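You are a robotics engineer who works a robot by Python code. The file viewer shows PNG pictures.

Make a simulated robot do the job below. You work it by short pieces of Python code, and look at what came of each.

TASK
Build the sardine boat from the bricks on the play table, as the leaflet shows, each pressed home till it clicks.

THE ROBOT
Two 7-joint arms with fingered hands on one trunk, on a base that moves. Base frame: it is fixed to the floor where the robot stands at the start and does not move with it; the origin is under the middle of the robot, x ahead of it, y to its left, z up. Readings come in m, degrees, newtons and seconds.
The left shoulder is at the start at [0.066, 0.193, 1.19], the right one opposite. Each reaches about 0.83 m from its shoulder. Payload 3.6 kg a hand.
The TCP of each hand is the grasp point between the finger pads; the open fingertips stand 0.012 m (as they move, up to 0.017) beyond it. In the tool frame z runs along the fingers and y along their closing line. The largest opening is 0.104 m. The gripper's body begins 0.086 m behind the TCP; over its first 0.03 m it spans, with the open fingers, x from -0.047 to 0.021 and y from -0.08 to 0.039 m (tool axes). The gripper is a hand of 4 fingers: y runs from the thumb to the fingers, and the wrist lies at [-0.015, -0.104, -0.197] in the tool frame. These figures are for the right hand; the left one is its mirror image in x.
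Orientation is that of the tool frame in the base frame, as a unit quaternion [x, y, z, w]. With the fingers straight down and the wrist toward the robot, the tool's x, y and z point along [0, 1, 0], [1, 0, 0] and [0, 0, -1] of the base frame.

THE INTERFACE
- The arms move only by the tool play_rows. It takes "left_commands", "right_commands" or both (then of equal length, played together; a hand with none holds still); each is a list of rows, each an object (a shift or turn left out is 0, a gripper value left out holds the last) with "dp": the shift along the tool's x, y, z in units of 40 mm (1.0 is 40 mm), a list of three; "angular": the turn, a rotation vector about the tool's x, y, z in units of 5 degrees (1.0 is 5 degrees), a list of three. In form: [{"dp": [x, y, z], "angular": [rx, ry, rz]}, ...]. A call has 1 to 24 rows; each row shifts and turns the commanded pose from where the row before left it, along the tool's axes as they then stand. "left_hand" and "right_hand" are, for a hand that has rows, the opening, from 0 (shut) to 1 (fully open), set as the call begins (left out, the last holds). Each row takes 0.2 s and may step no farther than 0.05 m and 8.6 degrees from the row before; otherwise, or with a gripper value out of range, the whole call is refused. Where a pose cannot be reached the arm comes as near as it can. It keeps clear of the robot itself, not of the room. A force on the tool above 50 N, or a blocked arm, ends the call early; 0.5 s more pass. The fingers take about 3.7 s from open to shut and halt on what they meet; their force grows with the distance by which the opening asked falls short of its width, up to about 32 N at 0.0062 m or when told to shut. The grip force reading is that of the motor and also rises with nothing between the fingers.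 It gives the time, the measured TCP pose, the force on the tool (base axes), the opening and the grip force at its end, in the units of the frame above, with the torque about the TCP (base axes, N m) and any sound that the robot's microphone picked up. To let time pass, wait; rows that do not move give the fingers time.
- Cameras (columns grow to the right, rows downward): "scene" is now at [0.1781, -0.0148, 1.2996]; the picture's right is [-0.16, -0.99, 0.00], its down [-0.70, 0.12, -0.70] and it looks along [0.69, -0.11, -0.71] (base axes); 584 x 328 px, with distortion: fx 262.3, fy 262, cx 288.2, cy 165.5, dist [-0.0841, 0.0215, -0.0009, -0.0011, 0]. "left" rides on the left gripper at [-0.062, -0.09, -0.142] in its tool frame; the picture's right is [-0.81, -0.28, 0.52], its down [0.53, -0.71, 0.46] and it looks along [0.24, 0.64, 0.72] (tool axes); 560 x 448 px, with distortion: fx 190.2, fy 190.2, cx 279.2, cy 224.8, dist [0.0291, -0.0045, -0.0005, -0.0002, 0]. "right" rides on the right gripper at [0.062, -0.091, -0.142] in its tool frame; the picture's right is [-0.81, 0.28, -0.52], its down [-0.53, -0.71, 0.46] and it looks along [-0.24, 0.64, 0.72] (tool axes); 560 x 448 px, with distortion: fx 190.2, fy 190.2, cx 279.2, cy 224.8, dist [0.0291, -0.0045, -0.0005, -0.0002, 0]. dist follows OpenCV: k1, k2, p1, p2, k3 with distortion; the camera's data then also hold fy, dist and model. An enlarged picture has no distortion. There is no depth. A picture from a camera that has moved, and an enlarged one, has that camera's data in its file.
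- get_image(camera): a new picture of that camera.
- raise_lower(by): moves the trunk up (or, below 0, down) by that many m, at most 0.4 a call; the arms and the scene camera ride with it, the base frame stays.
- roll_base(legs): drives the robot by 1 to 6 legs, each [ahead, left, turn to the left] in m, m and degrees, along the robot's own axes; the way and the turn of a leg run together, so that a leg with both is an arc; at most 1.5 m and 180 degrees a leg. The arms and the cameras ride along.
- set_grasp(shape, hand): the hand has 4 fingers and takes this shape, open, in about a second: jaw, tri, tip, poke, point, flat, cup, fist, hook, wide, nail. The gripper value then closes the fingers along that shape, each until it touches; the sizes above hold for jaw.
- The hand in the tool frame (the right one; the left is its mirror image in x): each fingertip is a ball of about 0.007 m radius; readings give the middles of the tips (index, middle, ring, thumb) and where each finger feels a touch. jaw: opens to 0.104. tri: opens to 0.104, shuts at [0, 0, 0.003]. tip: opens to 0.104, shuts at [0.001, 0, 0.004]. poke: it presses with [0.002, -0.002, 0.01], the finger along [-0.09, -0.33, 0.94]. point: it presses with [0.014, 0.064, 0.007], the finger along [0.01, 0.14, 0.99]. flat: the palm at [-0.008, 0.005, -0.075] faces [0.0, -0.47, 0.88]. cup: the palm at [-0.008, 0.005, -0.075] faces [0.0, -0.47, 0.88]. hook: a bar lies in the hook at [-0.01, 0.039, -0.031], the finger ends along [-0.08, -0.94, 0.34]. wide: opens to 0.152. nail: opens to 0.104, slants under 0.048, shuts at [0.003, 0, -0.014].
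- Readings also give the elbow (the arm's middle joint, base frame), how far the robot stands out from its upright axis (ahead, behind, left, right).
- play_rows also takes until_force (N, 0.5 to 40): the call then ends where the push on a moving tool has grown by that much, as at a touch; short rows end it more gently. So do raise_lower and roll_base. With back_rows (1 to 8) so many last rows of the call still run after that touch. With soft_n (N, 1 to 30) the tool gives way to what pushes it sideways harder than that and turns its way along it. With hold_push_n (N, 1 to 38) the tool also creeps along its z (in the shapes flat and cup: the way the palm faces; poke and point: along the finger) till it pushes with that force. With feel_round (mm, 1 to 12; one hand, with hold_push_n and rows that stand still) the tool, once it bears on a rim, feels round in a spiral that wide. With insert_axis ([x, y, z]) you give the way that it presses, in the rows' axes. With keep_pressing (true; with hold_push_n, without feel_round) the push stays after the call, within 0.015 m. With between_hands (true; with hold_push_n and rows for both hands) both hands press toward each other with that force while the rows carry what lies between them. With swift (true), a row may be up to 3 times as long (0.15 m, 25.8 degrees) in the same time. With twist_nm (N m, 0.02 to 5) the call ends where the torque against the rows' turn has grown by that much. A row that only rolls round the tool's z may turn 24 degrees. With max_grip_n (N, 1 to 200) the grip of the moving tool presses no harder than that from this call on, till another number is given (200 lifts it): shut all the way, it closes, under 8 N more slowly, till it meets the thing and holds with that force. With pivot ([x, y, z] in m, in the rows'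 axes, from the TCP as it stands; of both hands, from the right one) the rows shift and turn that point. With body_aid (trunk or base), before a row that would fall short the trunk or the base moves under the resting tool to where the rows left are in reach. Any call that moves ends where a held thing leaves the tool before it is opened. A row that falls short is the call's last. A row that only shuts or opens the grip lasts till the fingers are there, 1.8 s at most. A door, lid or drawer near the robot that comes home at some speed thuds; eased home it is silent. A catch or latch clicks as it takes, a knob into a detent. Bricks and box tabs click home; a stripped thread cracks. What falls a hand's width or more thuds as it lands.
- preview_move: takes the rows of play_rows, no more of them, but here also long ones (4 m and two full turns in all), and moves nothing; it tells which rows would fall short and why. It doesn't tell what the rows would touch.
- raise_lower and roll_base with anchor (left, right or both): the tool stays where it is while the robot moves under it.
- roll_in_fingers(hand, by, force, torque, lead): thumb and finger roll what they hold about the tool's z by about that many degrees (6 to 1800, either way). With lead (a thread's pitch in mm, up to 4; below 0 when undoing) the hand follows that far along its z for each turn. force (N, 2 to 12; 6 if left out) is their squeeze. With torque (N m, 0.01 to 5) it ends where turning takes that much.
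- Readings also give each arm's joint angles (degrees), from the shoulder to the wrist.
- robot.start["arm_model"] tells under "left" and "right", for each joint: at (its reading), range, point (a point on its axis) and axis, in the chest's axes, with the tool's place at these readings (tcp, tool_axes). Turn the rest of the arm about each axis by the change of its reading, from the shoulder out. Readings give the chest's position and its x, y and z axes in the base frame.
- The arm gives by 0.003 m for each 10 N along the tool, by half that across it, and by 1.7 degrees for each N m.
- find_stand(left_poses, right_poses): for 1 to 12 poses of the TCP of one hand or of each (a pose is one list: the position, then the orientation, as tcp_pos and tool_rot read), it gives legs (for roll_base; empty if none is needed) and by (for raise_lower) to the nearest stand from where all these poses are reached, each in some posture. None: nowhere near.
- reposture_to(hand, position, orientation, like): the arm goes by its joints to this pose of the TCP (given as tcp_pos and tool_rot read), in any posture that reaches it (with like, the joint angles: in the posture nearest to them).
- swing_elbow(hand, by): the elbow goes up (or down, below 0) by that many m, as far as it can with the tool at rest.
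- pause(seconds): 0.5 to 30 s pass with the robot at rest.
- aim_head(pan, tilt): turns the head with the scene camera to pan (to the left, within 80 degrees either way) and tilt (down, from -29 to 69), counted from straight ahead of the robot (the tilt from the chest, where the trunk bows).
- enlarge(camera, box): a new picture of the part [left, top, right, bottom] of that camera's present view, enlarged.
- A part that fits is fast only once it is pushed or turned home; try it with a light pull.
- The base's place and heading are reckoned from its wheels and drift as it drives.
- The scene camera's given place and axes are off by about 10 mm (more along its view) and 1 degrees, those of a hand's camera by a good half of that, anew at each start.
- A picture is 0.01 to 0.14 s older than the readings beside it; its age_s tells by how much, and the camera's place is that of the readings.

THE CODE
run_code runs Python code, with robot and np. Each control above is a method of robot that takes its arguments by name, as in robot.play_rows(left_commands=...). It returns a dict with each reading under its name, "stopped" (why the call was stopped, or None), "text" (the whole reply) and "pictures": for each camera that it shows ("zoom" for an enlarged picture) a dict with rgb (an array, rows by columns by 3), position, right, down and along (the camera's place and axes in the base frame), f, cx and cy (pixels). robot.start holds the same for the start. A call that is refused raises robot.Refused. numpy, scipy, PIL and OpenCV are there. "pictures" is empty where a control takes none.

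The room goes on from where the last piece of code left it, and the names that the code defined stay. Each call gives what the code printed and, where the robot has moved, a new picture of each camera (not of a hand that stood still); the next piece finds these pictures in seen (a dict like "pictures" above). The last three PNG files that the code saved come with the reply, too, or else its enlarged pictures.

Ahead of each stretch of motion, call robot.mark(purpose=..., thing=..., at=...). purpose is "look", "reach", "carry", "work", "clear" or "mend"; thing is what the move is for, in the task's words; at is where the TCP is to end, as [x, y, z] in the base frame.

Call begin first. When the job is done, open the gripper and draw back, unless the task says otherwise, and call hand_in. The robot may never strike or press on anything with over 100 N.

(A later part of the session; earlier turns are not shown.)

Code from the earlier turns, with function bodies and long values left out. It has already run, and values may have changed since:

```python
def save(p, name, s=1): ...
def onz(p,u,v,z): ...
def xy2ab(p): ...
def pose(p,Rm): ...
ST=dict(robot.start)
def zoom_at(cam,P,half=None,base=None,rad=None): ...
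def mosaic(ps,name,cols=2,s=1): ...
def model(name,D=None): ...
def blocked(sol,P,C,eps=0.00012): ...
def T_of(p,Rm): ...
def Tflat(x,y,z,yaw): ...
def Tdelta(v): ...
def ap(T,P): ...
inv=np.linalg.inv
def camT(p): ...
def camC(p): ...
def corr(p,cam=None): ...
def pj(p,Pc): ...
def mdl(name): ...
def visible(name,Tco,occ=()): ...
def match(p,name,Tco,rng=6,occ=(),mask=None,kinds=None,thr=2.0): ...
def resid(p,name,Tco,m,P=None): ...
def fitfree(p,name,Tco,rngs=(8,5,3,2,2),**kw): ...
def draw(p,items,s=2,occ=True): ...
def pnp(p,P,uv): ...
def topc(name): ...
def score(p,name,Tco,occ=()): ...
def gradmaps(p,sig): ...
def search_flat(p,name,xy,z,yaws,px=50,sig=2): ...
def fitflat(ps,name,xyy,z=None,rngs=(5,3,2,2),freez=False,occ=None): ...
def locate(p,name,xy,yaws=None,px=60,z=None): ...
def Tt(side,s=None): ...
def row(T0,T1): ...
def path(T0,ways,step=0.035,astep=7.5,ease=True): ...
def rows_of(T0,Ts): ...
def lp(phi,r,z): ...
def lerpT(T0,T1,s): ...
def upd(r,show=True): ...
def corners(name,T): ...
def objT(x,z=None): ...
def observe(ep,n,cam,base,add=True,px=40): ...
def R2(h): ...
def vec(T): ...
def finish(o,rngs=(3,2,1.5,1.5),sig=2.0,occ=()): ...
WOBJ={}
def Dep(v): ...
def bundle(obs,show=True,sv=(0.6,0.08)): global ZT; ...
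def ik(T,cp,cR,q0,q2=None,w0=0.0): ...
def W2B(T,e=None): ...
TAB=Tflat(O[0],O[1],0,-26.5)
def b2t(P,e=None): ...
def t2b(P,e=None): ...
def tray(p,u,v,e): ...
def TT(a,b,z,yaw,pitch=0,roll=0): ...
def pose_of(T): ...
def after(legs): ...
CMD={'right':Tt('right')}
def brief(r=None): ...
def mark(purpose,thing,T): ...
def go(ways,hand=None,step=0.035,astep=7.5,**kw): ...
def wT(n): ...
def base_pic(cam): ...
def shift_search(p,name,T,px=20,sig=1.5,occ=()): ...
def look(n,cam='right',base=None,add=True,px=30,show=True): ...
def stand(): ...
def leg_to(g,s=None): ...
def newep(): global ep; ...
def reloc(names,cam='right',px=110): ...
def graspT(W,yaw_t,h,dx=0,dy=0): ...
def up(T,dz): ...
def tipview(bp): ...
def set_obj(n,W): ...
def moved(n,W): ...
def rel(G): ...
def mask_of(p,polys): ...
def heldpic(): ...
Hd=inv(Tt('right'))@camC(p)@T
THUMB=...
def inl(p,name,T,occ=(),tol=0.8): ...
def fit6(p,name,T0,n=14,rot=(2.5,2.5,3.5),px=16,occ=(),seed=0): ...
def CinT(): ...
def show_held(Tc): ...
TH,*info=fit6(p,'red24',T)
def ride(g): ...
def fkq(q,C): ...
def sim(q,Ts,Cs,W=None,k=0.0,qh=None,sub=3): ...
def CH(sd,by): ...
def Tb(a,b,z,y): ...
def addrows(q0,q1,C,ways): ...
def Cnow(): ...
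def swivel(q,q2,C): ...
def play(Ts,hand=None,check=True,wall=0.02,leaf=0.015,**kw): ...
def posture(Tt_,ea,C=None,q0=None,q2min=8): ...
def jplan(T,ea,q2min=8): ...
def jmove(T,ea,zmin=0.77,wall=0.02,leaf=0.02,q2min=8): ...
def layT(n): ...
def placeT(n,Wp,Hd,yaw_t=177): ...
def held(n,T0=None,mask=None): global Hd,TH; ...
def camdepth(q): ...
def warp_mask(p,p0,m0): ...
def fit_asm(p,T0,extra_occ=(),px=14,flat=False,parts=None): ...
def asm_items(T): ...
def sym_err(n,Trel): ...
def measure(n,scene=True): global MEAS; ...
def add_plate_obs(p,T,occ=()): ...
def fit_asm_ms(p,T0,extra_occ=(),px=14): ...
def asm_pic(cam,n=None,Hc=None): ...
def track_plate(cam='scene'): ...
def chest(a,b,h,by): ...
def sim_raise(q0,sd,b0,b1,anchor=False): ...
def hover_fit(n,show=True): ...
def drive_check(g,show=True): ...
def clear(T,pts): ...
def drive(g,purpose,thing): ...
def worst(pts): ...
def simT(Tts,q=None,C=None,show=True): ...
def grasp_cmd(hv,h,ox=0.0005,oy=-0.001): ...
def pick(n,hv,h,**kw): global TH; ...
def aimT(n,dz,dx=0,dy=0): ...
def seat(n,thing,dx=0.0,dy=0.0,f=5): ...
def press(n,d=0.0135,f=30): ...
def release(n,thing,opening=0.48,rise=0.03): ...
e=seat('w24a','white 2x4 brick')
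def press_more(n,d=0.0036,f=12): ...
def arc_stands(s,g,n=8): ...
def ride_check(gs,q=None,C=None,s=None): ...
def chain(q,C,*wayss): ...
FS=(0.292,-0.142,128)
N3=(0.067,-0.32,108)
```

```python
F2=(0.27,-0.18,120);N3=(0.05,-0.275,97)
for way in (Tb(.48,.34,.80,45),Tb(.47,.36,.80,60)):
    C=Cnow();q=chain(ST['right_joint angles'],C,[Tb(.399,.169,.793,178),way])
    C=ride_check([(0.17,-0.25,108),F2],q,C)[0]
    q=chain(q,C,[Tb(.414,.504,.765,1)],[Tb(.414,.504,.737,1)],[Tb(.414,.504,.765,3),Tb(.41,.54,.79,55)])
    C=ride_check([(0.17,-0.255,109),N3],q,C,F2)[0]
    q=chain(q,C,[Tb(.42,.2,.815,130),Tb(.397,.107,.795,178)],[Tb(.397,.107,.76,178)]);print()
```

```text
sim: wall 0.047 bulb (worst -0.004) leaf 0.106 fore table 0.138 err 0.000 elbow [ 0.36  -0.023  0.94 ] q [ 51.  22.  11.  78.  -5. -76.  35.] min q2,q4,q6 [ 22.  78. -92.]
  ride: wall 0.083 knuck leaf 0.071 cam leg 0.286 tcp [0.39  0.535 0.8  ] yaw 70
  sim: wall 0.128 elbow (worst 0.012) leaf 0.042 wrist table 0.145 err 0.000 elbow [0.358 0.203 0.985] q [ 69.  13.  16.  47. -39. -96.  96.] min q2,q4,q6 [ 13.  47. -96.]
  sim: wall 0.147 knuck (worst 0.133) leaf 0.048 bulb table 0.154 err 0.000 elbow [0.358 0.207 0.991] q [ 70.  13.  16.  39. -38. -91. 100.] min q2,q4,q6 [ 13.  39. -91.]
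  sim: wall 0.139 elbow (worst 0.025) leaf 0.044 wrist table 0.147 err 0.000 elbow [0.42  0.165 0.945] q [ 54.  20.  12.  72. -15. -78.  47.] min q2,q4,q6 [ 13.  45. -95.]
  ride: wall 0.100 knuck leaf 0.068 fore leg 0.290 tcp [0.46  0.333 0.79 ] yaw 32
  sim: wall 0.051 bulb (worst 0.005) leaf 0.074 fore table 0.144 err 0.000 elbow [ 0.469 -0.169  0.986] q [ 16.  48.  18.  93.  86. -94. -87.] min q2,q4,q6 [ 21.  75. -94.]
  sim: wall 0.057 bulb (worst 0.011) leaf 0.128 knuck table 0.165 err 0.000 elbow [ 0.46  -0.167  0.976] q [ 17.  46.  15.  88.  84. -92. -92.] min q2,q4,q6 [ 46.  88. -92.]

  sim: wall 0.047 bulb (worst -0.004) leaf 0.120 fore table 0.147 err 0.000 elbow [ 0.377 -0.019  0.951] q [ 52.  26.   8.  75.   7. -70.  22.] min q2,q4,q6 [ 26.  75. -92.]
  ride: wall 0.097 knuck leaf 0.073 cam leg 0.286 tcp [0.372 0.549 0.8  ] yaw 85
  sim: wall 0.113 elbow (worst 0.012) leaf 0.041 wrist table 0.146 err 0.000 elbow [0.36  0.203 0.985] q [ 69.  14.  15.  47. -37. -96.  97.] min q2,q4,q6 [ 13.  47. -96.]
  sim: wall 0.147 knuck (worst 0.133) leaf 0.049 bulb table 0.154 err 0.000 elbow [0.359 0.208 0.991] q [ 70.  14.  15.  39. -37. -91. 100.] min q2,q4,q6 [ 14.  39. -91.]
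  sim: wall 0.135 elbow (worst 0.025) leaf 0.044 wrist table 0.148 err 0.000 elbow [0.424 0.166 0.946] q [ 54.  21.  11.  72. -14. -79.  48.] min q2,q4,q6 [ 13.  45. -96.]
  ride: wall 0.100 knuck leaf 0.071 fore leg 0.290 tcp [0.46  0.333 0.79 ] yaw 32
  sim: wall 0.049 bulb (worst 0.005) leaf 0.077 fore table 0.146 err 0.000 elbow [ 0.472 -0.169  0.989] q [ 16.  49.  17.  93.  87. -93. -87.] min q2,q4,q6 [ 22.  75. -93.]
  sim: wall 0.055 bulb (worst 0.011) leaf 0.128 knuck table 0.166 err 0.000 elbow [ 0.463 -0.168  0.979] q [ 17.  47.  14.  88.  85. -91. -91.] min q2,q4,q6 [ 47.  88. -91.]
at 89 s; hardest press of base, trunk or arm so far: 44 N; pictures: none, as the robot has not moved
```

```python
def drive(gs,purpose,thing):
    if np.ndim(gs)==1: gs=[gs]
    C,w,l,lg,T=ride_check(gs)
    if w<0.035 or l<0.04 or lg<0.278: raise RuntimeError('too close')
    legs=[];s=stand()
    for g in gs: legs.append(leg_to(g,np.array(s)));s=g
    mark(purpose,thing,W2B(TAB)@T); r=upd(robot.roll_base(legs=legs),False); newep(); brief(r); print('stand',stand())
    if r['stopped']: raise RuntimeError(r['stopped'])
    return r
r=release('w24a','white 2x4 brick')
mark('reach','second white 2x4 brick',graspT(wT('w24b'),1,0.018))
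r=go([up(CMD['right'],0.032),TT(.48,.34,.80,42)],astep=8)
p,T=track_plate(); mosaic([draw(p,asm_items(T),1),p],'b.png')
r=drive([(0.17,-0.25,108),F2],'reach','second white 2x4 brick')
```

```text
t 91.6 tcp_t [0.3996 0.1687 0.7623] yaw_t 178.3 elbow_t [ 0.473 -0.104  0.976] q [32.6, 46.1, 0.7, 80.9, 82.3, -91.0, -89.6]
  F [-0.7, -0.4, 0.5] M [-0.01, 0.0, -0.02] open 0.0499 grip 0.0 tips [[0.0074, 0.032, 0.0039], [-0.0092, 0.0316, 0.0035], [-0.0252, -0.0068, -0.0557], [-0.0004, -0.0328, 0.0037]]
  > right_mean force: [-0.03, 0.2, 0.46]
  > hardest press of base, trunk or arm so far: 44 N
  > stops so far: 2
  sim: wall 0.047 bulb (worst -0.004) leaf 0.102 fore table 0.138 err 0.000 elbow [ 0.357 -0.019  0.94 ] q [ 51.  21.  11.  78.  -8. -77.  37.] min q2,q4,q6 [ 21.  78. -92.]
t 95.7 tcp_t [0.4796 0.3409 0.7983] yaw_t 42.1 elbow_t [ 0.362 -0.019  0.938] q [51.4, 22.0, 9.8, 78.1, -6.6, -77.8, 38.0]
  F [0.0, -0.7, -0.2] M [0.03, 0.01, 0.02] open 0.0501 grip 0.1 tips [[0.0074, 0.032, 0.0039], [-0.0092, 0.0316, 0.0035], [-0.0252, -0.0068, -0.0557], [-0.0004, -0.0328, 0.0037]]
  > hardest press of base, trunk or arm so far: 44 N
  > stops so far: 2
  plate scene e 0.25 1925 d [ 0.99 -0.04  1.11  0.01 -0.08 -0.3 ]
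  ride: wall 0.083 knuck leaf 0.068 cam leg 0.286 tcp [0.389 0.535 0.8  ] yaw 67
t 98.9 tcp_t [0.3914 0.5355 0.7984] yaw_t 67.2 elbow_t [0.435 0.16  0.936] q [51.1, 22.0, 9.9, 78.5, -6.6, -77.8, 37.8]
  F [-0.2, 0.2, -0.3] M [-0.01, 0.0, 0.01] open 0.0501 grip 0.1 tips [[0.0074, 0.032, 0.0039], [-0.0092, 0.0316, 0.0035], [-0.0252, -0.0068, -0.0557], [-0.0004, -0.0328, 0.0037]]
  > hardest press of base, trunk or arm so far: 44 N
  > stops so far: 2
stand [  0.2671  -0.1824 119.69  ]
at 99 s; hardest press of base, trunk or arm so far: 44 N; pictures: scene, right, left, b.png
```

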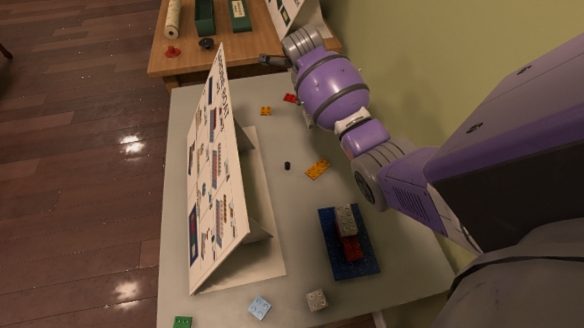

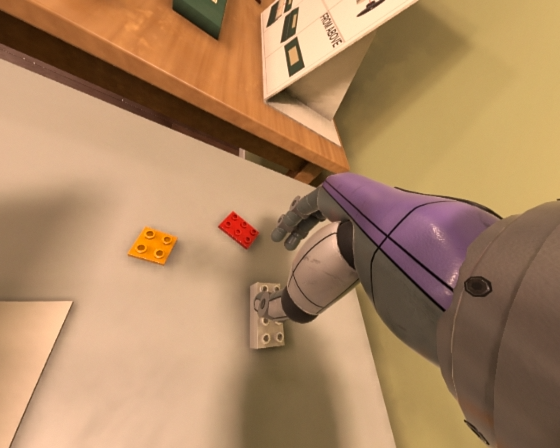

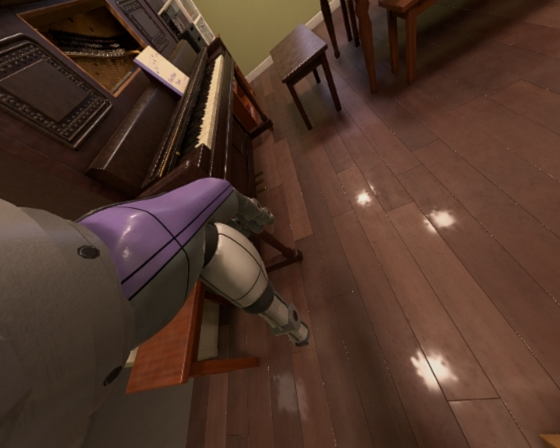

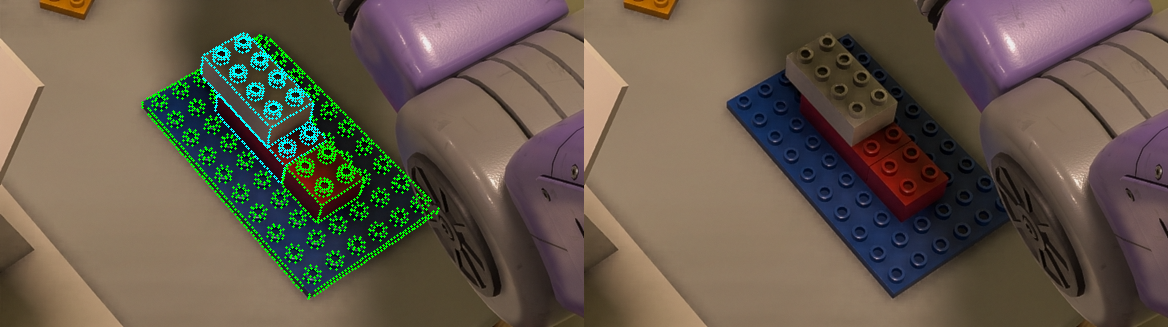

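```python
os_=reloc(['or22','red23']); bs=base_pic('scene')
for n in ('w22','lblue','or24'): look(n,'scene',bs)
la=b2t(onz(bs,250,230,0.986));lb=b2t(onz(bs,222,42,0.984));print(la,lb)
assert max(la[0],lb[0])<0.224
G=graspT(wT('w24b'),1,0.018)
mark('reach','second white 2x4 brick',G)
r=go([up(G,0.026)],leaf=0.035)
hv=hover_fit('w24b')
```

```text
or22 right d [ 2.34 -1.66 -1.16] dyaw -0.53 e 0.25 237
or22 right d [ 0.03  0.06 -1.32] dyaw -0.01 e 0.26 236
red23 right d [ 0.14 -0.   -1.15] dyaw -0.02 e 0.25 313
drift [ 3.0476 -9.8823 -2.3455] stand [  0.2715  -0.1824 120.2455]
w22 scene d [ 0.88 -0.65  1.86] dyaw 0.10 e 0.27 249
lblue scene d [ 1.01 -0.35 -1.43] dyaw -0.01 e 0.29 254
or24 scene d [ 1.26 -0.21 -0.39] dyaw 0.08 e 0.24 420
[0.2199 0.0958 0.986 ] [0.2101 0.5136 0.984 ]
  sim: wall 0.129 elbow (worst 0.015) leaf 0.043 wrist table 0.145 err 0.000 elbow [0.361 0.203 0.982] q [ 68.  13.  16.  48. -38. -97.  96.] min q2,q4,q6 [ 13.  48. -97.]
t 101.3 tcp_t [0.4145 0.5042 0.7639] yaw_t 0.9 elbow_t [0.361 0.202 0.981] q [67.8, 12.7, 16.4, 48.9, -38.5, -96.8, 96.1]
  F [-0.4, -0.1, 0.9] M [0.0, -0.02, 0.0] open 0.0501 grip 0.0 tips [[0.0074, 0.032, 0.0039], [-0.0092, 0.0316, 0.0035], [-0.0252, -0.0068, -0.0557], [-0.0004, -0.0328, 0.0037]]
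  > hardest press of base, trunk or arm so far: 44 N
  > stops so far: 2
w24b d [-1.64 -0.78 -0.09] dyaw -0.07 e 0.49 329 inl 328
held: bottom centre in tool [-0.39 -0.27 45.13] rot [ 0.19 -0.17 -0.17]
at 101 s; hardest press of base, trunk or arm so far: 44 N; pictures: scene, right, a.png
```

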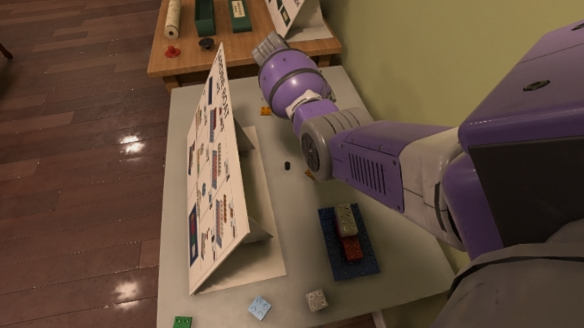

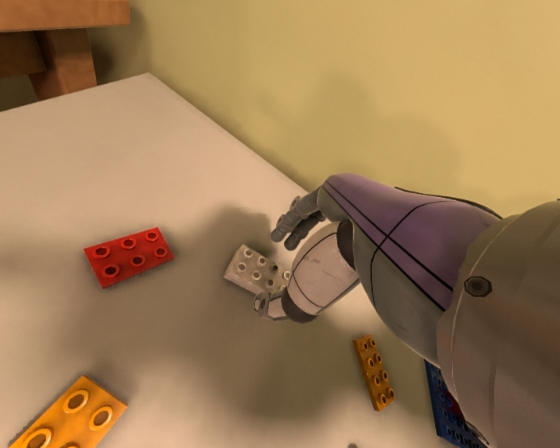

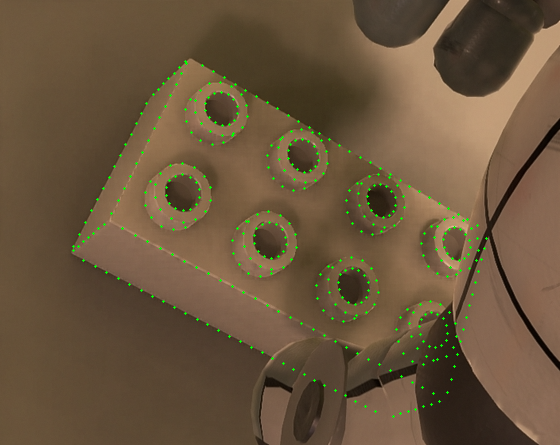

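```python
p=pick('w24b',hv,0.018,ox=0.007); save(draw(p,[('w24b',TH)],1),'b.png')
assert ST['right_grip_force']>20 and abs(Hd[2,3]-0.018)<0.003
mark('carry','second white 2x4 brick',TT(.41,.525,.79,45))
r=go([up(CMD['right'],0.026),TT(.41,.525,.79,45)],leaf=0.035)
N3=(0.04,-0.29,97)
r=drive([(0.17,-0.26,109),N3],'carry','second white 2x4 brick')
```

```text
sim: wall 0.145 knuck (worst 0.110) leaf 0.045 wrist table 0.146 err 0.000 elbow [0.361 0.198 0.976] q [ 67.  13.  17.  45. -38. -93.  99.] min q2,q4,q6 [ 13.  45. -96.]
t 104.5 tcp_t [0.4163 0.4958 0.7378] yaw_t 1.1 elbow_t [0.364 0.2   0.976] q [66.4, 12.4, 16.7, 46.2, -38.3, -93.4, 98.5]
  F [0.2, -0.2, 1.2] M [0.05, -0.02, -0.01] open 0.0209 grip 31.9 tips [[0.0105, 0.0179, 0.0037], [-0.0075, 0.0187, 0.0038], [-0.0248, -0.0068, -0.0597], [-0.0013, -0.0218, 0.0029]]
  > right_mean force: [-0.06, 0.02, 0.14]
  > right_touch: [[0.0098, 0.0142, 0.0032], [-0.0078, 0.0153, 0.0035], -, [-0.0007, -0.0176, 0.0036]]
  > hardest press of base, trunk or arm so far: 44 N
  > stops so far: 2
  fit [310.06406592849703, 0.27005795927178866, 12, array([0.  , 0.01, 0.01, 0.01, 0.01, 0.01])]
held: bottom centre in tool [ 6.93 -2.28 18.21] rot [ 0.93 -0.35 -4.79]
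  sim: wall 0.145 knuck (worst 0.028) leaf 0.044 wrist table 0.145 err 0.000 elbow [0.41  0.162 0.94 ] q [ 54.  18.  12.  74. -21. -85.  56.] min q2,q4,q6 [ 12.  50. -97.]
t 106.6 tcp_t [0.4111 0.5244 0.7917] yaw_t 44.5 elbow_t [0.409 0.162 0.938] q [53.8, 17.3, 12.7, 74.9, -21.7, -85.1, 56.0]
  F [-0.5, 0.4, -0.2] M [-0.02, 0.03, -0.01] open 0.0217 grip 32.1 tips [[0.0062, 0.0185, 0.0032], [-0.0091, 0.0182, 0.003], [-0.0257, -0.0037, -0.066], [-0.0013, -0.0218, 0.0029]]
  > right_touch: [[0.0062, 0.0145, 0.0039], [-0.0091, 0.0139, 0.0035], -, [-0.0013, -0.0167, 0.0028]]
  > hardest press of base, trunk or arm so far: 44 N
  > stops so far: 2
  ride: wall 0.113 knuck leaf 0.050 fore leg 0.293 tcp [0.446 0.304 0.791] yaw 21
t 110.2 tcp_t [0.4416 0.3048 0.7906] yaw_t 21.8 elbow_t [ 0.298 -0.028  0.942] q [53.8, 17.3, 12.6, 75.0, -21.7, -85.2, 55.9]
  F [0.0, -1.3, -0.2] M [0.02, -0.02, 0.0] open 0.0205 grip 31.6 tips [[0.0106, 0.0164, 0.0036], [-0.0084, 0.019, 0.0041], [-0.0257, -0.0037, -0.066], [-0.0051, -0.0215, 0.0021]]
  > right_touch: [[0.0087, 0.0118, 0.0038], [-0.0097, 0.0146, 0.0041], -, [-0.0039, -0.0181, 0.0032]]
  > hardest press of base, trunk or arm so far: 44 N
  > stops so far: 2
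stand [ 0.038  -0.2928 97.5455]
at 110 s; hardest press of base, trunk or arm so far: 44 N; pictures: scene, right, left, b.png
```

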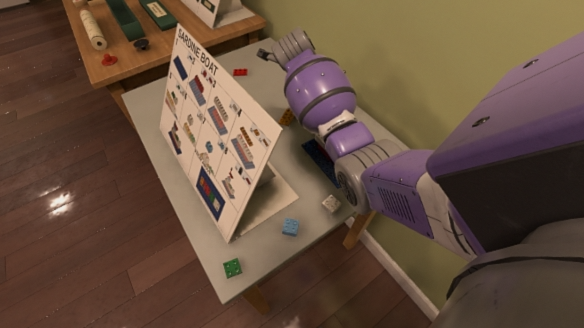

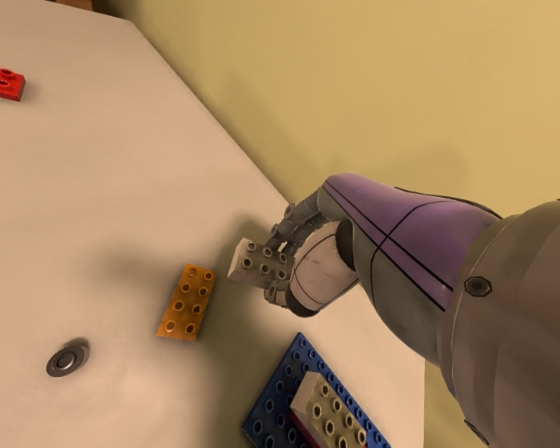

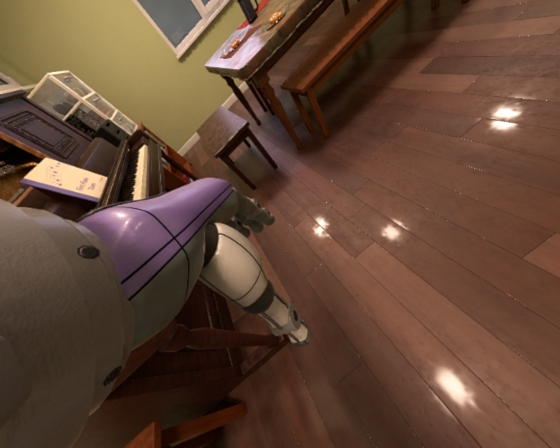

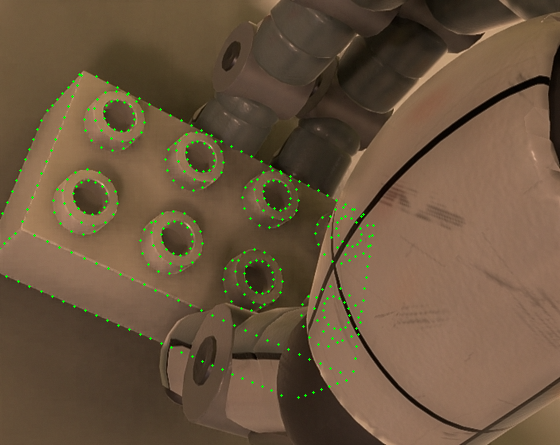

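```python
os_=reloc(['lblue','green','w22'],cam='scene',px=60)
p=held('w24b',TH@Tflat(0,0,0,3)); save(draw(p,[('w24b',TH)]),'a.png')
```

```text
lblue scene d [ 2.6  -0.22 -0.54] dyaw 0.33 e 0.24 250
lblue scene d [ 0.07  0.01 -0.54] dyaw 0.10 e 0.25 248
green scene d [-0.13 -0.1   0.42] dyaw 0.14 e 0.25 242
w22 scene d [-1.03 -0.29  1.67] dyaw -0.03 e 0.24 249
drift [ 5.3576 -9.2941 -2.096 ] stand [ 0.0344 -0.2928 97.296 ]
  fit [291.9754071610788, 0.31846300990854015, 18, array([0.  , 0.01, 0.02, 0.01, 0.02, 0.01])]
held: bottom centre in tool [ 3.1  -3.46 19.26] rot [ 2.09 -3.17 -9.42]
at 110 s; hardest press of base, trunk or arm so far: 44 N; pictures: a.png
```

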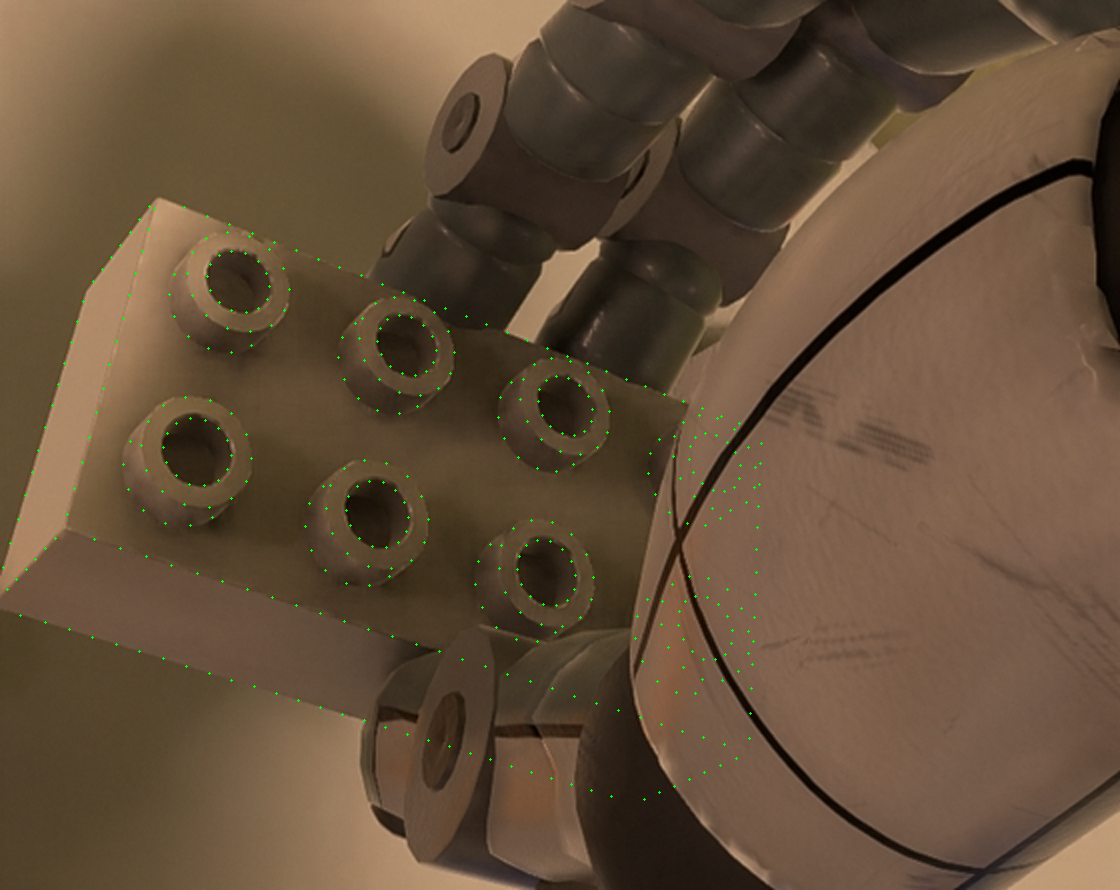

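```python
G=placeT('w24b',wT('plate'),Hd)
mark('carry','second white 2x4 brick',G)
r=go([TT(.435,.21,.815,105),up(G,0.036)],astep=8.3)
measure('w24b')
```

```text
sim: wall 0.050 wrist (worst 0.009) leaf 0.052 bulb table 0.139 err 0.000 elbow [ 0.455 -0.169  0.984] q [ 20.  48.  19.  88.  87. -94. -81.] min q2,q4,q6 [ 18.  78. -94.]
t 114.5 tcp_t [0.3969 0.113  0.7988] yaw_t 168.1 elbow_t [ 0.455 -0.17   0.988] q [19.0, 48.5, 18.2, 87.7, 87.5, -92.7, -80.9]
  F [0.0, 0.2, 0.1] M [0.03, -0.02, 0.0] open 0.0192 grip 31.9 tips [[0.0088, 0.0165, 0.0036], [-0.0076, 0.0181, 0.0037], [-0.0257, -0.0037, -0.066], [-0.0016, -0.0228, 0.0033]]
  > right_touch: [[0.0099, 0.0132, 0.0045], [-0.0081, 0.014, 0.0036], -, [-0.0012, -0.0178, 0.0029]]
  > hardest press of base, trunk or arm so far: 44 N
  > stops so far: 2
  fit [300.7284656308601, 0.25915513103324417, 2, array([0., 0., 0., 0., 0., 0.])]
held: bottom centre in tool [ 5.91 -3.52 19.54] rot [ 2.7  -0.08 -1.97]
  plate right e 0.25 989 d [ 1.35  0.02 -1.23  0.    0.02  0.16]
HAND  err [ 2.65  0.04 36.08  0.42 -3.01 -7.51]
  plate scene e 0.25 1707 d [ 0.25 -0.1   0.84  0.14 -0.02  0.06]
SCENE err [ 2.96  0.04 36.08  0.43 -3.01 -7.65]
at 114 s; hardest press of base, trunk or arm so far: 44 N; pictures: scene, right, a.png
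```

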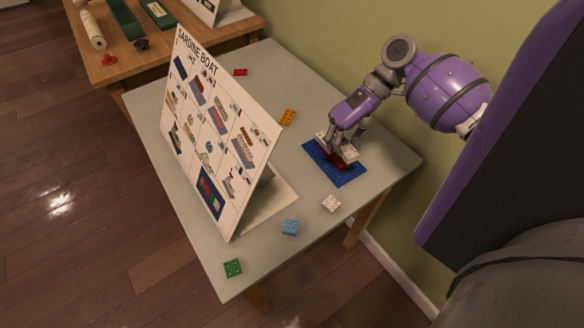

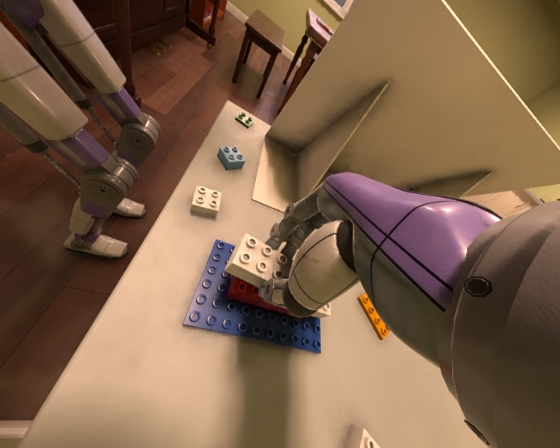

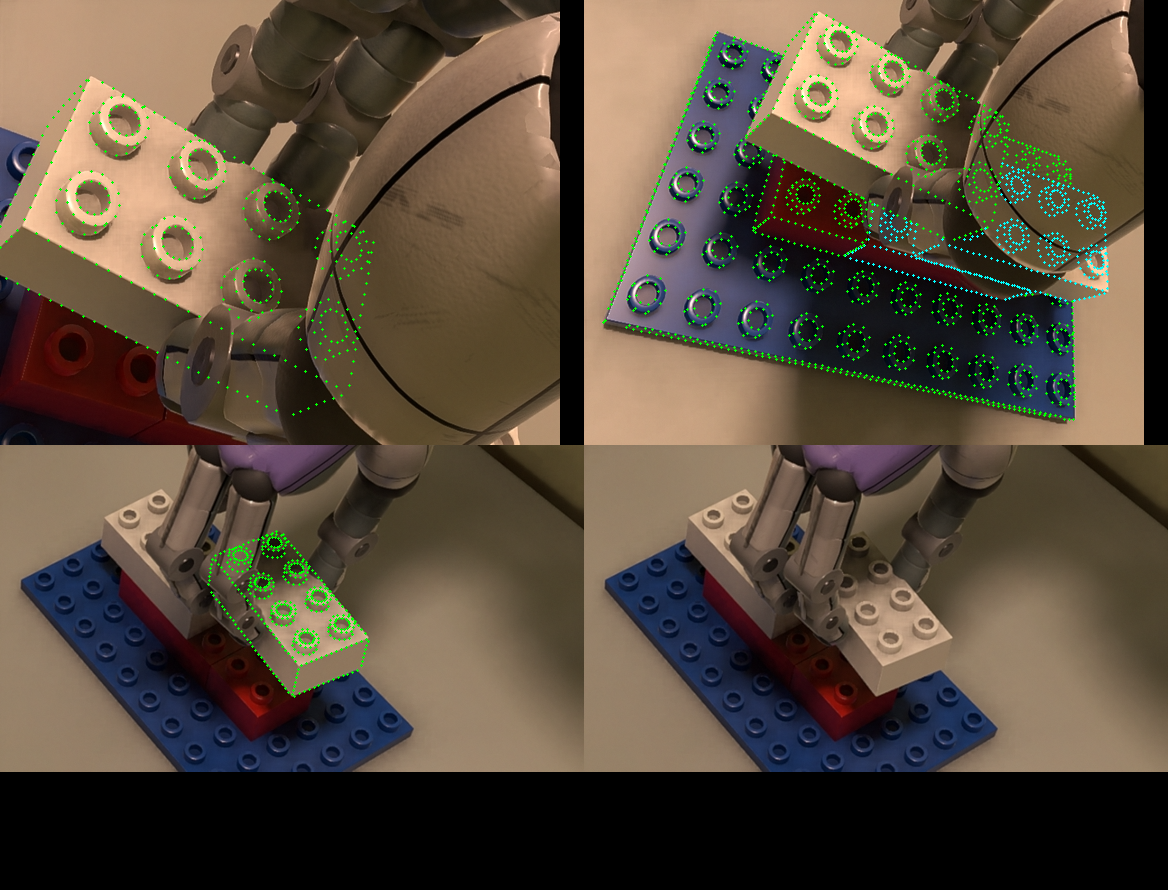

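```python
HB=[220,218,330,306]; THUMB=THUMB+[8*560/110,0]; THUMB[:3,0]-=5
Ts=[lerpT(CMD['right'],aimT('w24b',.03,.004),0.5)]+[aimT('w24b',z*1e-3,dx*1e-3) for z,dx in ((30,4),(23,4),(16,3.5),(11,3),(8.5,2.5))]
r=play(Ts,max_grip_n=22)
measure('w24b')
```

```text
sim: wall 0.051 bulb (worst 0.013) leaf 0.132 knuck table 0.171 err 0.000 elbow [ 0.452 -0.164  0.981] q [ 21.  47.  15.  83.  87. -93. -92.] min q2,q4,q6 [ 47.  83. -94.]
t 116.2 tcp_t [0.3955 0.1115 0.7729] yaw_t 175.7 elbow_t [ 0.449 -0.165  0.983] q [20.7, 47.5, 14.7, 83.1, 87.2, -92.7, -92.3]
  F [1.2, 0.4, -0.1] M [0.0, 0.0, 0.0] open 0.0206 grip 22.1 tips [[0.0086, 0.0177, 0.0044], [-0.0088, 0.0167, 0.0027], [-0.0257, -0.0037, -0.066], [0.0019, -0.0242, 0.0028]]
  > right_touch: [[0.008, 0.013, 0.0045], [-0.0063, 0.0122, 0.0028], -, [0.0018, -0.0197, 0.0031]]
  > hardest press of base, trunk or arm so far: 44 N
  > stops so far: 2
  fit [326.09078152822025, 0.2595092124345999, 7, array([0.  , 0.  , 0.01, 0.  , 0.  , 0.  ])]
held: bottom centre in tool [ 6.18 -3.38 19.57] rot [ 2.08 -0.72  5.82]
  plate right e 0.25 971 d [ 0.26  0.51 -0.28  0.05 -0.05  0.06]
HAND  err [ 3.21 -0.36  8.77 -0.9   0.6  -7.67]
  plate scene e 0.25 1656 d [ 0.28 -0.2   0.94  0.07 -0.01  0.05]
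SCENE err [ 3.43 -0.46  8.77 -0.9   0.6  -7.72]
at 116 s; hardest press of base, trunk or arm so far: 44 N; pictures: scene, right, a.png
```

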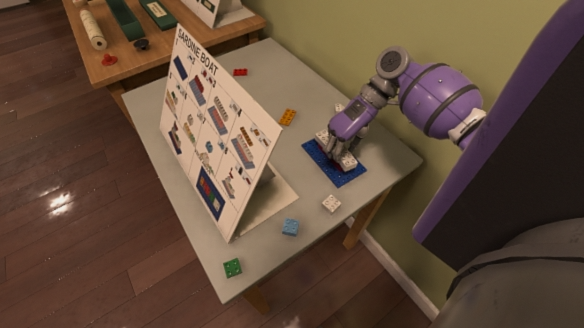

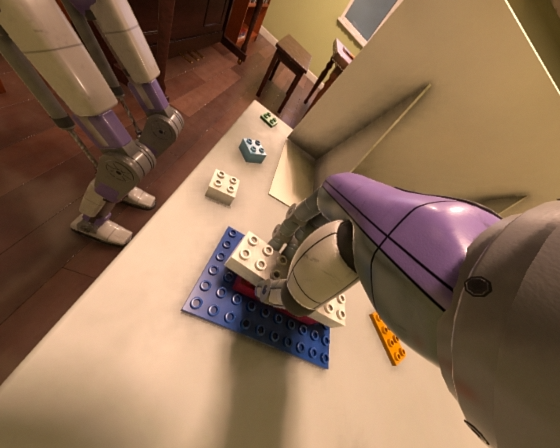

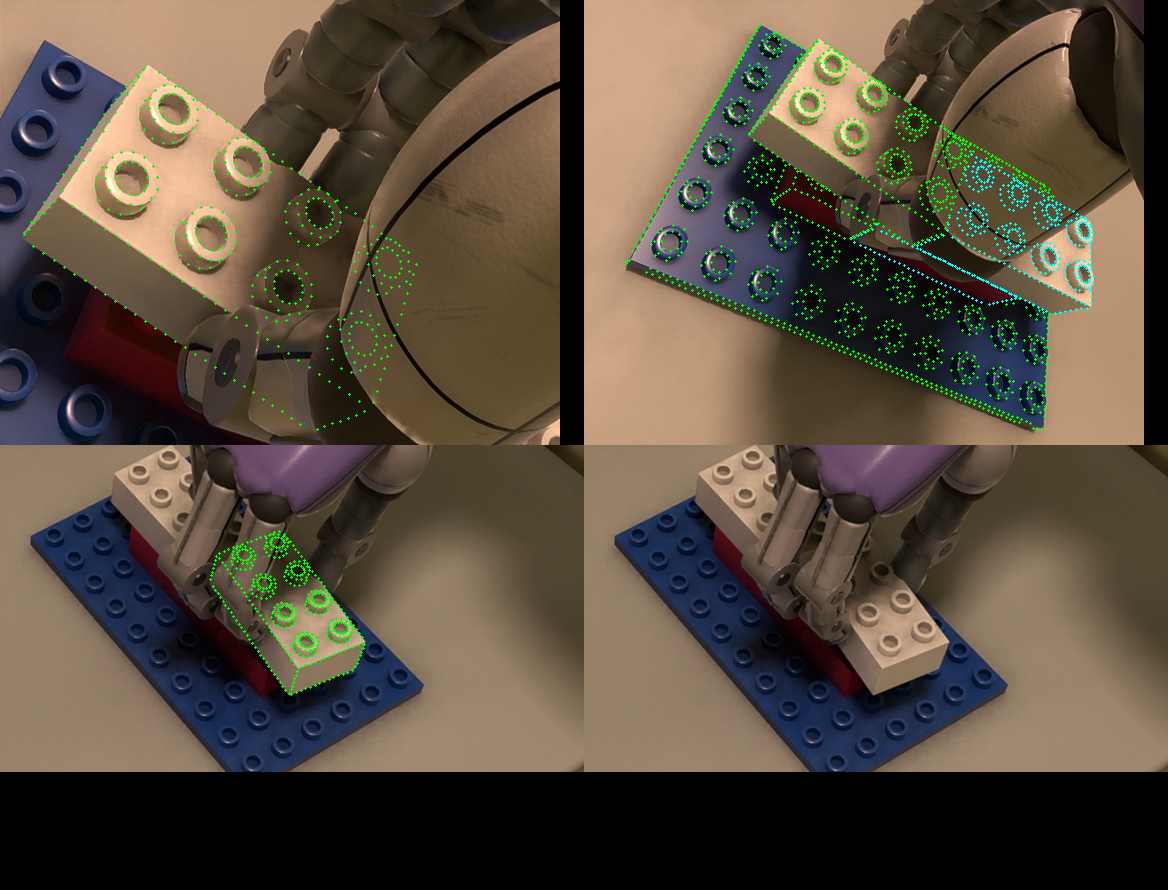

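```python
def held(n,T0=None,mask=None,wide=False):
    global TH,Hd
    p=heldpic();p['mask']=mask_of(p,[THUMB] if mask is None else mask);T0=TH if T0 is None else T0
    res=[fit6(p,n,T0)]
    if wide or res[0][2]>0.33 or res[0][3]<8: res+=[fit6(p,n,T0@Tflat(0,0,0,a),seed=1) for a in (-9,9)]
    TH,*info=max(res,key=lambda x:x[1]);print('  fit',np.round(info[:3],2));Hd=show_held(TH);return p
r=play([CMD['right']]*3,max_grip_n=10,check=False); held('w24b',wide=True)
for i in range(2):
    r=upd(robot.pause(seconds=0.5),False); print(ST['right_fingertips'],ST['right_opening'],ST['right_grip_force']); p=held('w24b',wide=True)
save(draw(p,[('w24b',TH)],1),'a.png')
```

```text
t 117.1 tcp_t [0.3955 0.1115 0.7731] yaw_t 175.7 elbow_t [ 0.449 -0.165  0.983] q [20.7, 47.5, 14.7, 83.1, 87.2, -92.7, -92.3]
  F [0.5, -0.1, -0.3] M [0.0, 0.01, 0.02] open 0.0216 grip 10.5 tips [[0.0084, 0.0177, 0.0038], [-0.0084, 0.0176, 0.0043], [-0.0257, -0.0037, -0.066], [-0.0006, -0.024, 0.0038]]
  > right_mean force: [0.07, -0.24, -0.11]
  > right_touch: [[0.0087, 0.0129, 0.0045], [-0.0081, 0.0133, 0.0042], -, [-0.001, -0.0187, 0.0045]]
  > hardest press of base, trunk or arm so far: 44 N
  > stops so far: 2
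  fit [334.39   0.25  10.  ]
held: bottom centre in tool [ 5.85 -3.76 19.77] rot [ 2.5   1.33 -0.2 ]
[[0.0088, 0.0179, 0.0037], [-0.0083, 0.0186, 0.0043], [-0.0257, -0.0037, -0.066], [-0.0003, -0.0236, 0.0034]] 0.0245 9.7
  fit [335.64   0.25  18.  ]
held: bottom centre in tool [ 6.05 -3.35 19.48] rot [2.47 1.47 0.27]
[[0.0088, 0.0179, 0.0037], [-0.0083, 0.0186, 0.0043], [-0.0257, -0.0037, -0.066], [-0.0003, -0.0236, 0.0034]] 0.0247 9.8
  fit [334.36   0.25  18.  ]
held: bottom centre in tool [ 6.03 -3.25 19.49] rot [2.52 1.35 0.24]
at 118 s; hardest press of base, trunk or arm so far: 44 N; pictures: scene, right, a.png
```

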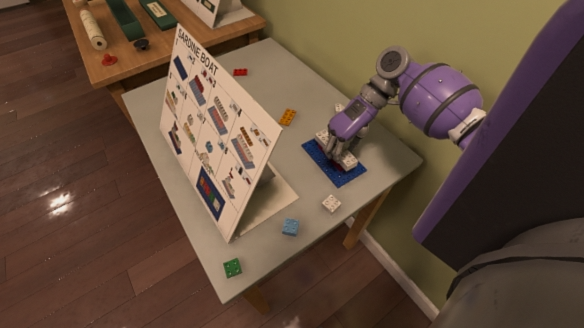

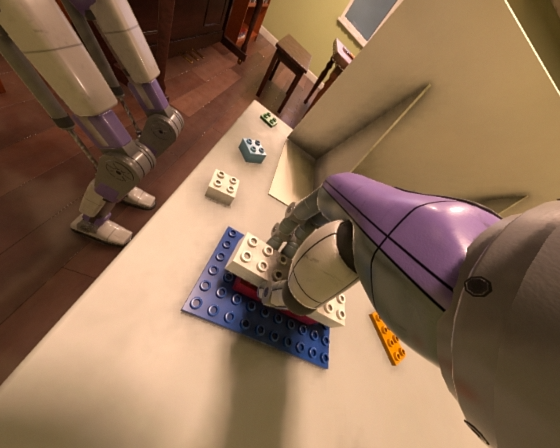

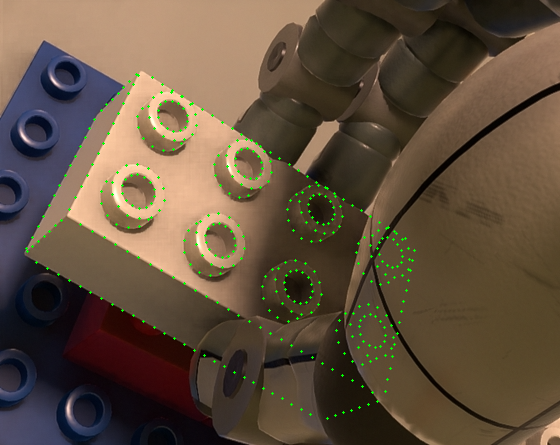

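```python
measure('w24b')
e=seat('w24b','second white 2x4 brick',dx=0.0003)
```

```text
fit [334.62   0.25  18.  ]
held: bottom centre in tool [ 6.03 -3.25 19.48] rot [2.52 1.34 0.25]
  plate right e 0.25 966 d [ 0.33  0.61 -0.37  0.05 -0.05  0.05]
HAND  err [ 2.95 -0.52  9.12 -0.43 -1.42 -2.1 ]
  plate scene e 0.26 1657 d [ 0.28 -0.13  1.01  0.08 -0.04  0.04]
SCENE err [ 3.28 -0.57  9.12 -0.43 -1.42 -2.12]
t 119.6 tcp_t [0.3961 0.1144 0.7673] yaw_t 178.0 elbow_t [ 0.45 -0.16  0.98] q [21.4, 47.3, 13.7, 82.1, 86.5, -92.2, -95.5]
  F [-0.3, -1.1, 3.5] M [0.0, 0.01, 0.03] open 0.0251 grip 9.9 tips [[0.0088, 0.0179, 0.0037], [-0.0083, 0.0186, 0.0043], [-0.0257, -0.0037, -0.066], [-0.0003, -0.0236, 0.0034]]
  > right_touch: [[0.0092, 0.0133, 0.0046], [-0.0081, 0.0126, 0.0035], -, [-0.0006, -0.0176, 0.003]]
  > hardest press of base, trunk or arm so far: 44 N
  > stops so far: 2
  fit [334.7    0.26  18.  ]
held: bottom centre in tool [ 6.04 -3.19 18.92] rot [2.47 1.3  0.01]
  plate right e 0.25 971 d [-1.57 -0.59  0.36  0.05  0.13  0.18]
HAND  err [-0.19  0.03  3.46 -0.12  0.16  0.1 ]
  plate scene e 0.25 1658 d [-0.13  0.17  0.7   0.04  0.01  0.18]
SCENE err [ 0.16 -0.11  3.46 -0.12  0.16  0.01]
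at 120 s; hardest press of base, trunk or arm so far: 44 N; pictures: scene, right, a.png
```

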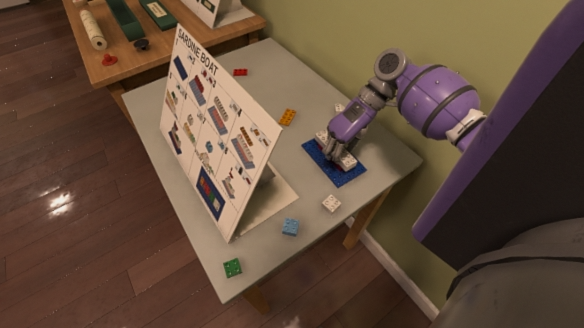

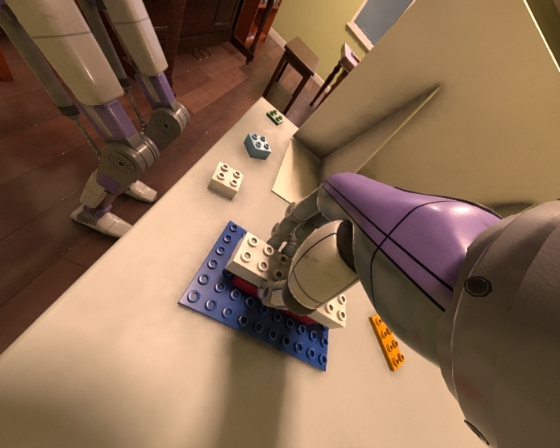

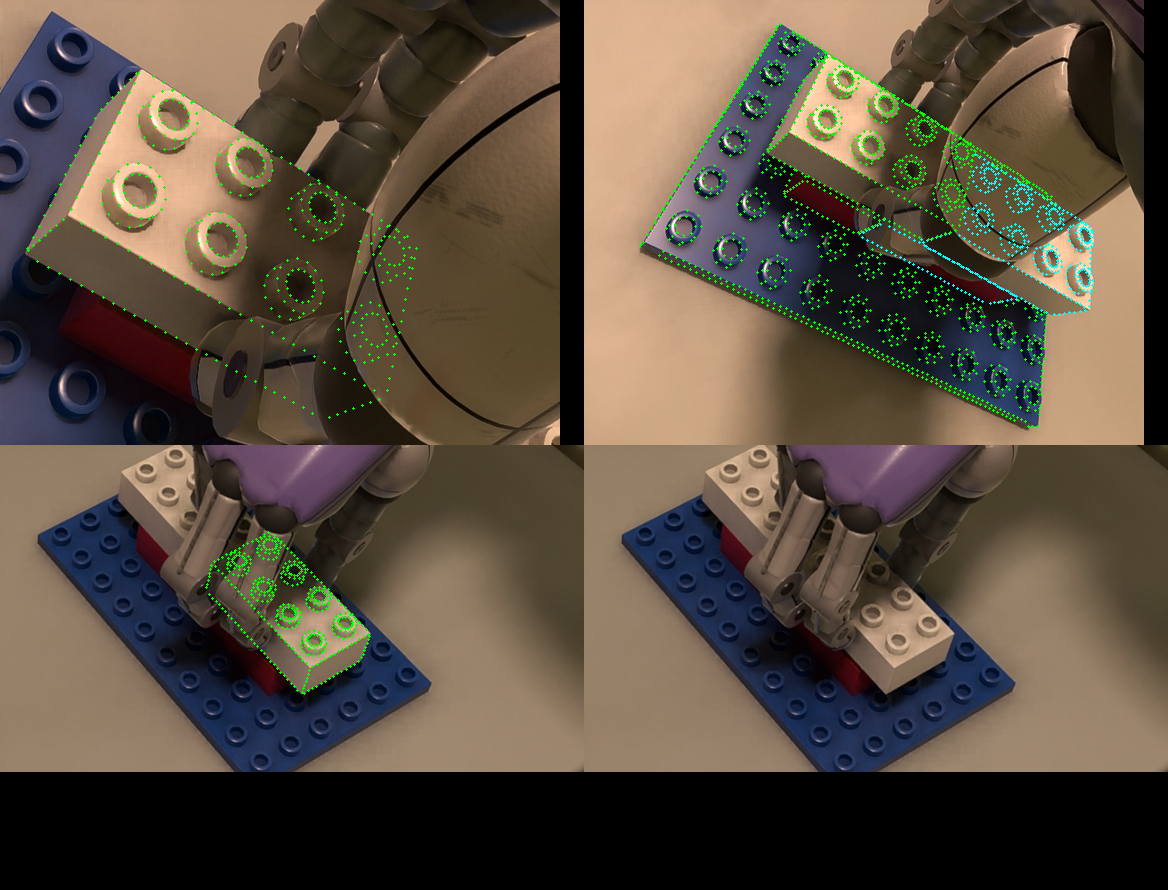

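```python
def press(n,d=0.0145,f=31,grip=200):
    k=int(np.ceil(d/0.0016));ds=np.r_[0.0005,np.linspace(0.0012,d,k)]
    r=play([up(CMD['right'],-x) for x in ds],until_force=f,check=False,max_grip_n=grip);measure(n);return r
r=press('w24b')
```

```text
t 122.1 tcp_t [0.3982 0.114  0.7605] yaw_t 178.1 elbow_t [ 0.447 -0.162  0.98 ] q [21.9, 47.0, 13.0, 80.9, 86.0, -91.8, -96.6]
  F [-1.2, -6.5, 25.9] M [-0.14, -0.1, 0.09] open 0.0204 grip 31.8 tips [[0.0096, 0.0169, 0.0041], [-0.0108, 0.0181, 0.0027], [-0.0257, -0.0037, -0.066], [0.0014, -0.0218, 0.0033]]
  > right_touch: [[0.0092, 0.0132, 0.0037], [-0.0114, 0.0135, 0.0035], -, [0.0014, -0.0181, 0.0034]]
  > heard: click
  > hardest press of base, trunk or arm so far: 44 N
  > stops so far: 2
  fit [347.26   0.25  17.  ]
held: bottom centre in tool [ 8.32 -2.71 16.51] rot [ 2.12  1.65 -2.57]
  plate right e 0.73 588 d [ 0.2   1.46 -0.11  0.74  0.4  -0.92]
HAND  err [ 1.37 -0.5   1.37 -0.95 -0.27  3.96]
  plate scene e 0.66 1603 d [ 4.74 -3.12  2.96 -0.25 -0.22  1.95]
SCENE err [ 0.06 -0.34  1.37 -0.94 -0.29  1.34]
at 122 s; hardest press of base, trunk or arm so far: 44 N; pictures: scene, right, a.png
```

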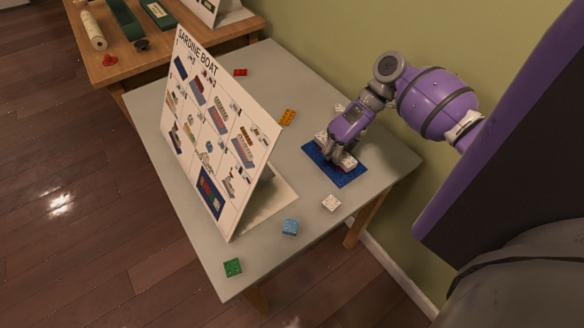

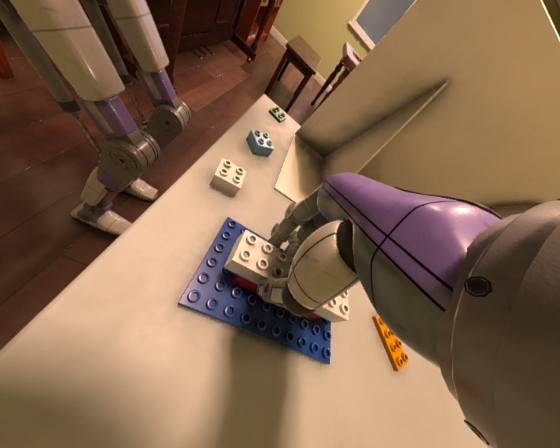

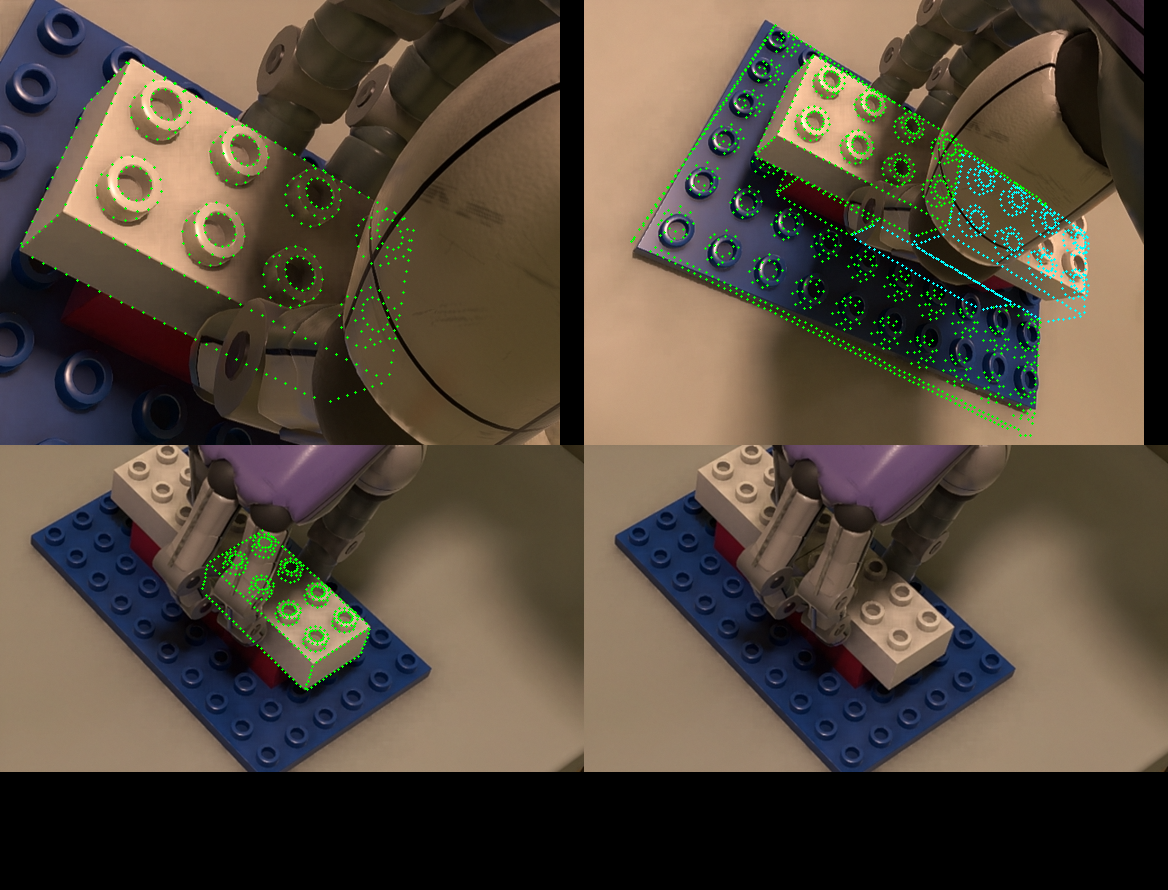

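```python
def fit_asm_ms(p,T0,extra_occ=(),px=14):
    best=None;rg=np.random.default_rng(1)
    for i,yw in enumerate((0,1.3,-1.3,2.6,-2.6,4,-4,5.5,-5.5,7,-7,0,0,0)):
        T=T0@Tflat(0,0,0,yw) if i<11 else best[0]@Tdelta(np.r_[rg.normal(size=3)*1.2,0,0,rg.normal()*0.4])
        T,e,k=fit_asm(p,T,extra_occ,px)
        if best is None or e<best[1]: best=(T,e,k)
        if e<0.29: break
    return best
p,T=track_plate(); measure('w24b')
```

```text
plate scene e 0.25 1688 d [ 2.71 -1.13  0.78  0.05  0.03  3.06]
  fit [349.24   0.26  18.  ]
held: bottom centre in tool [ 8.31 -2.71 16.52] rot [ 2.1   1.63 -2.58]
  plate right e 0.25 916 d [-0.49 -1.03  0.77  0.02  0.09  0.02]
HAND  err [-0.14  0.11  0.28 -0.23  0.05 -0.04]
  plate scene e 0.25 1682 d [ 0.4  -0.45  0.75  0.03  0.04  0.01]
SCENE err [ 0.16 -0.22  0.28 -0.23  0.05 -0.02]
at 122 s; hardest press of base, trunk or arm so far: 44 N; pictures: a.png
```

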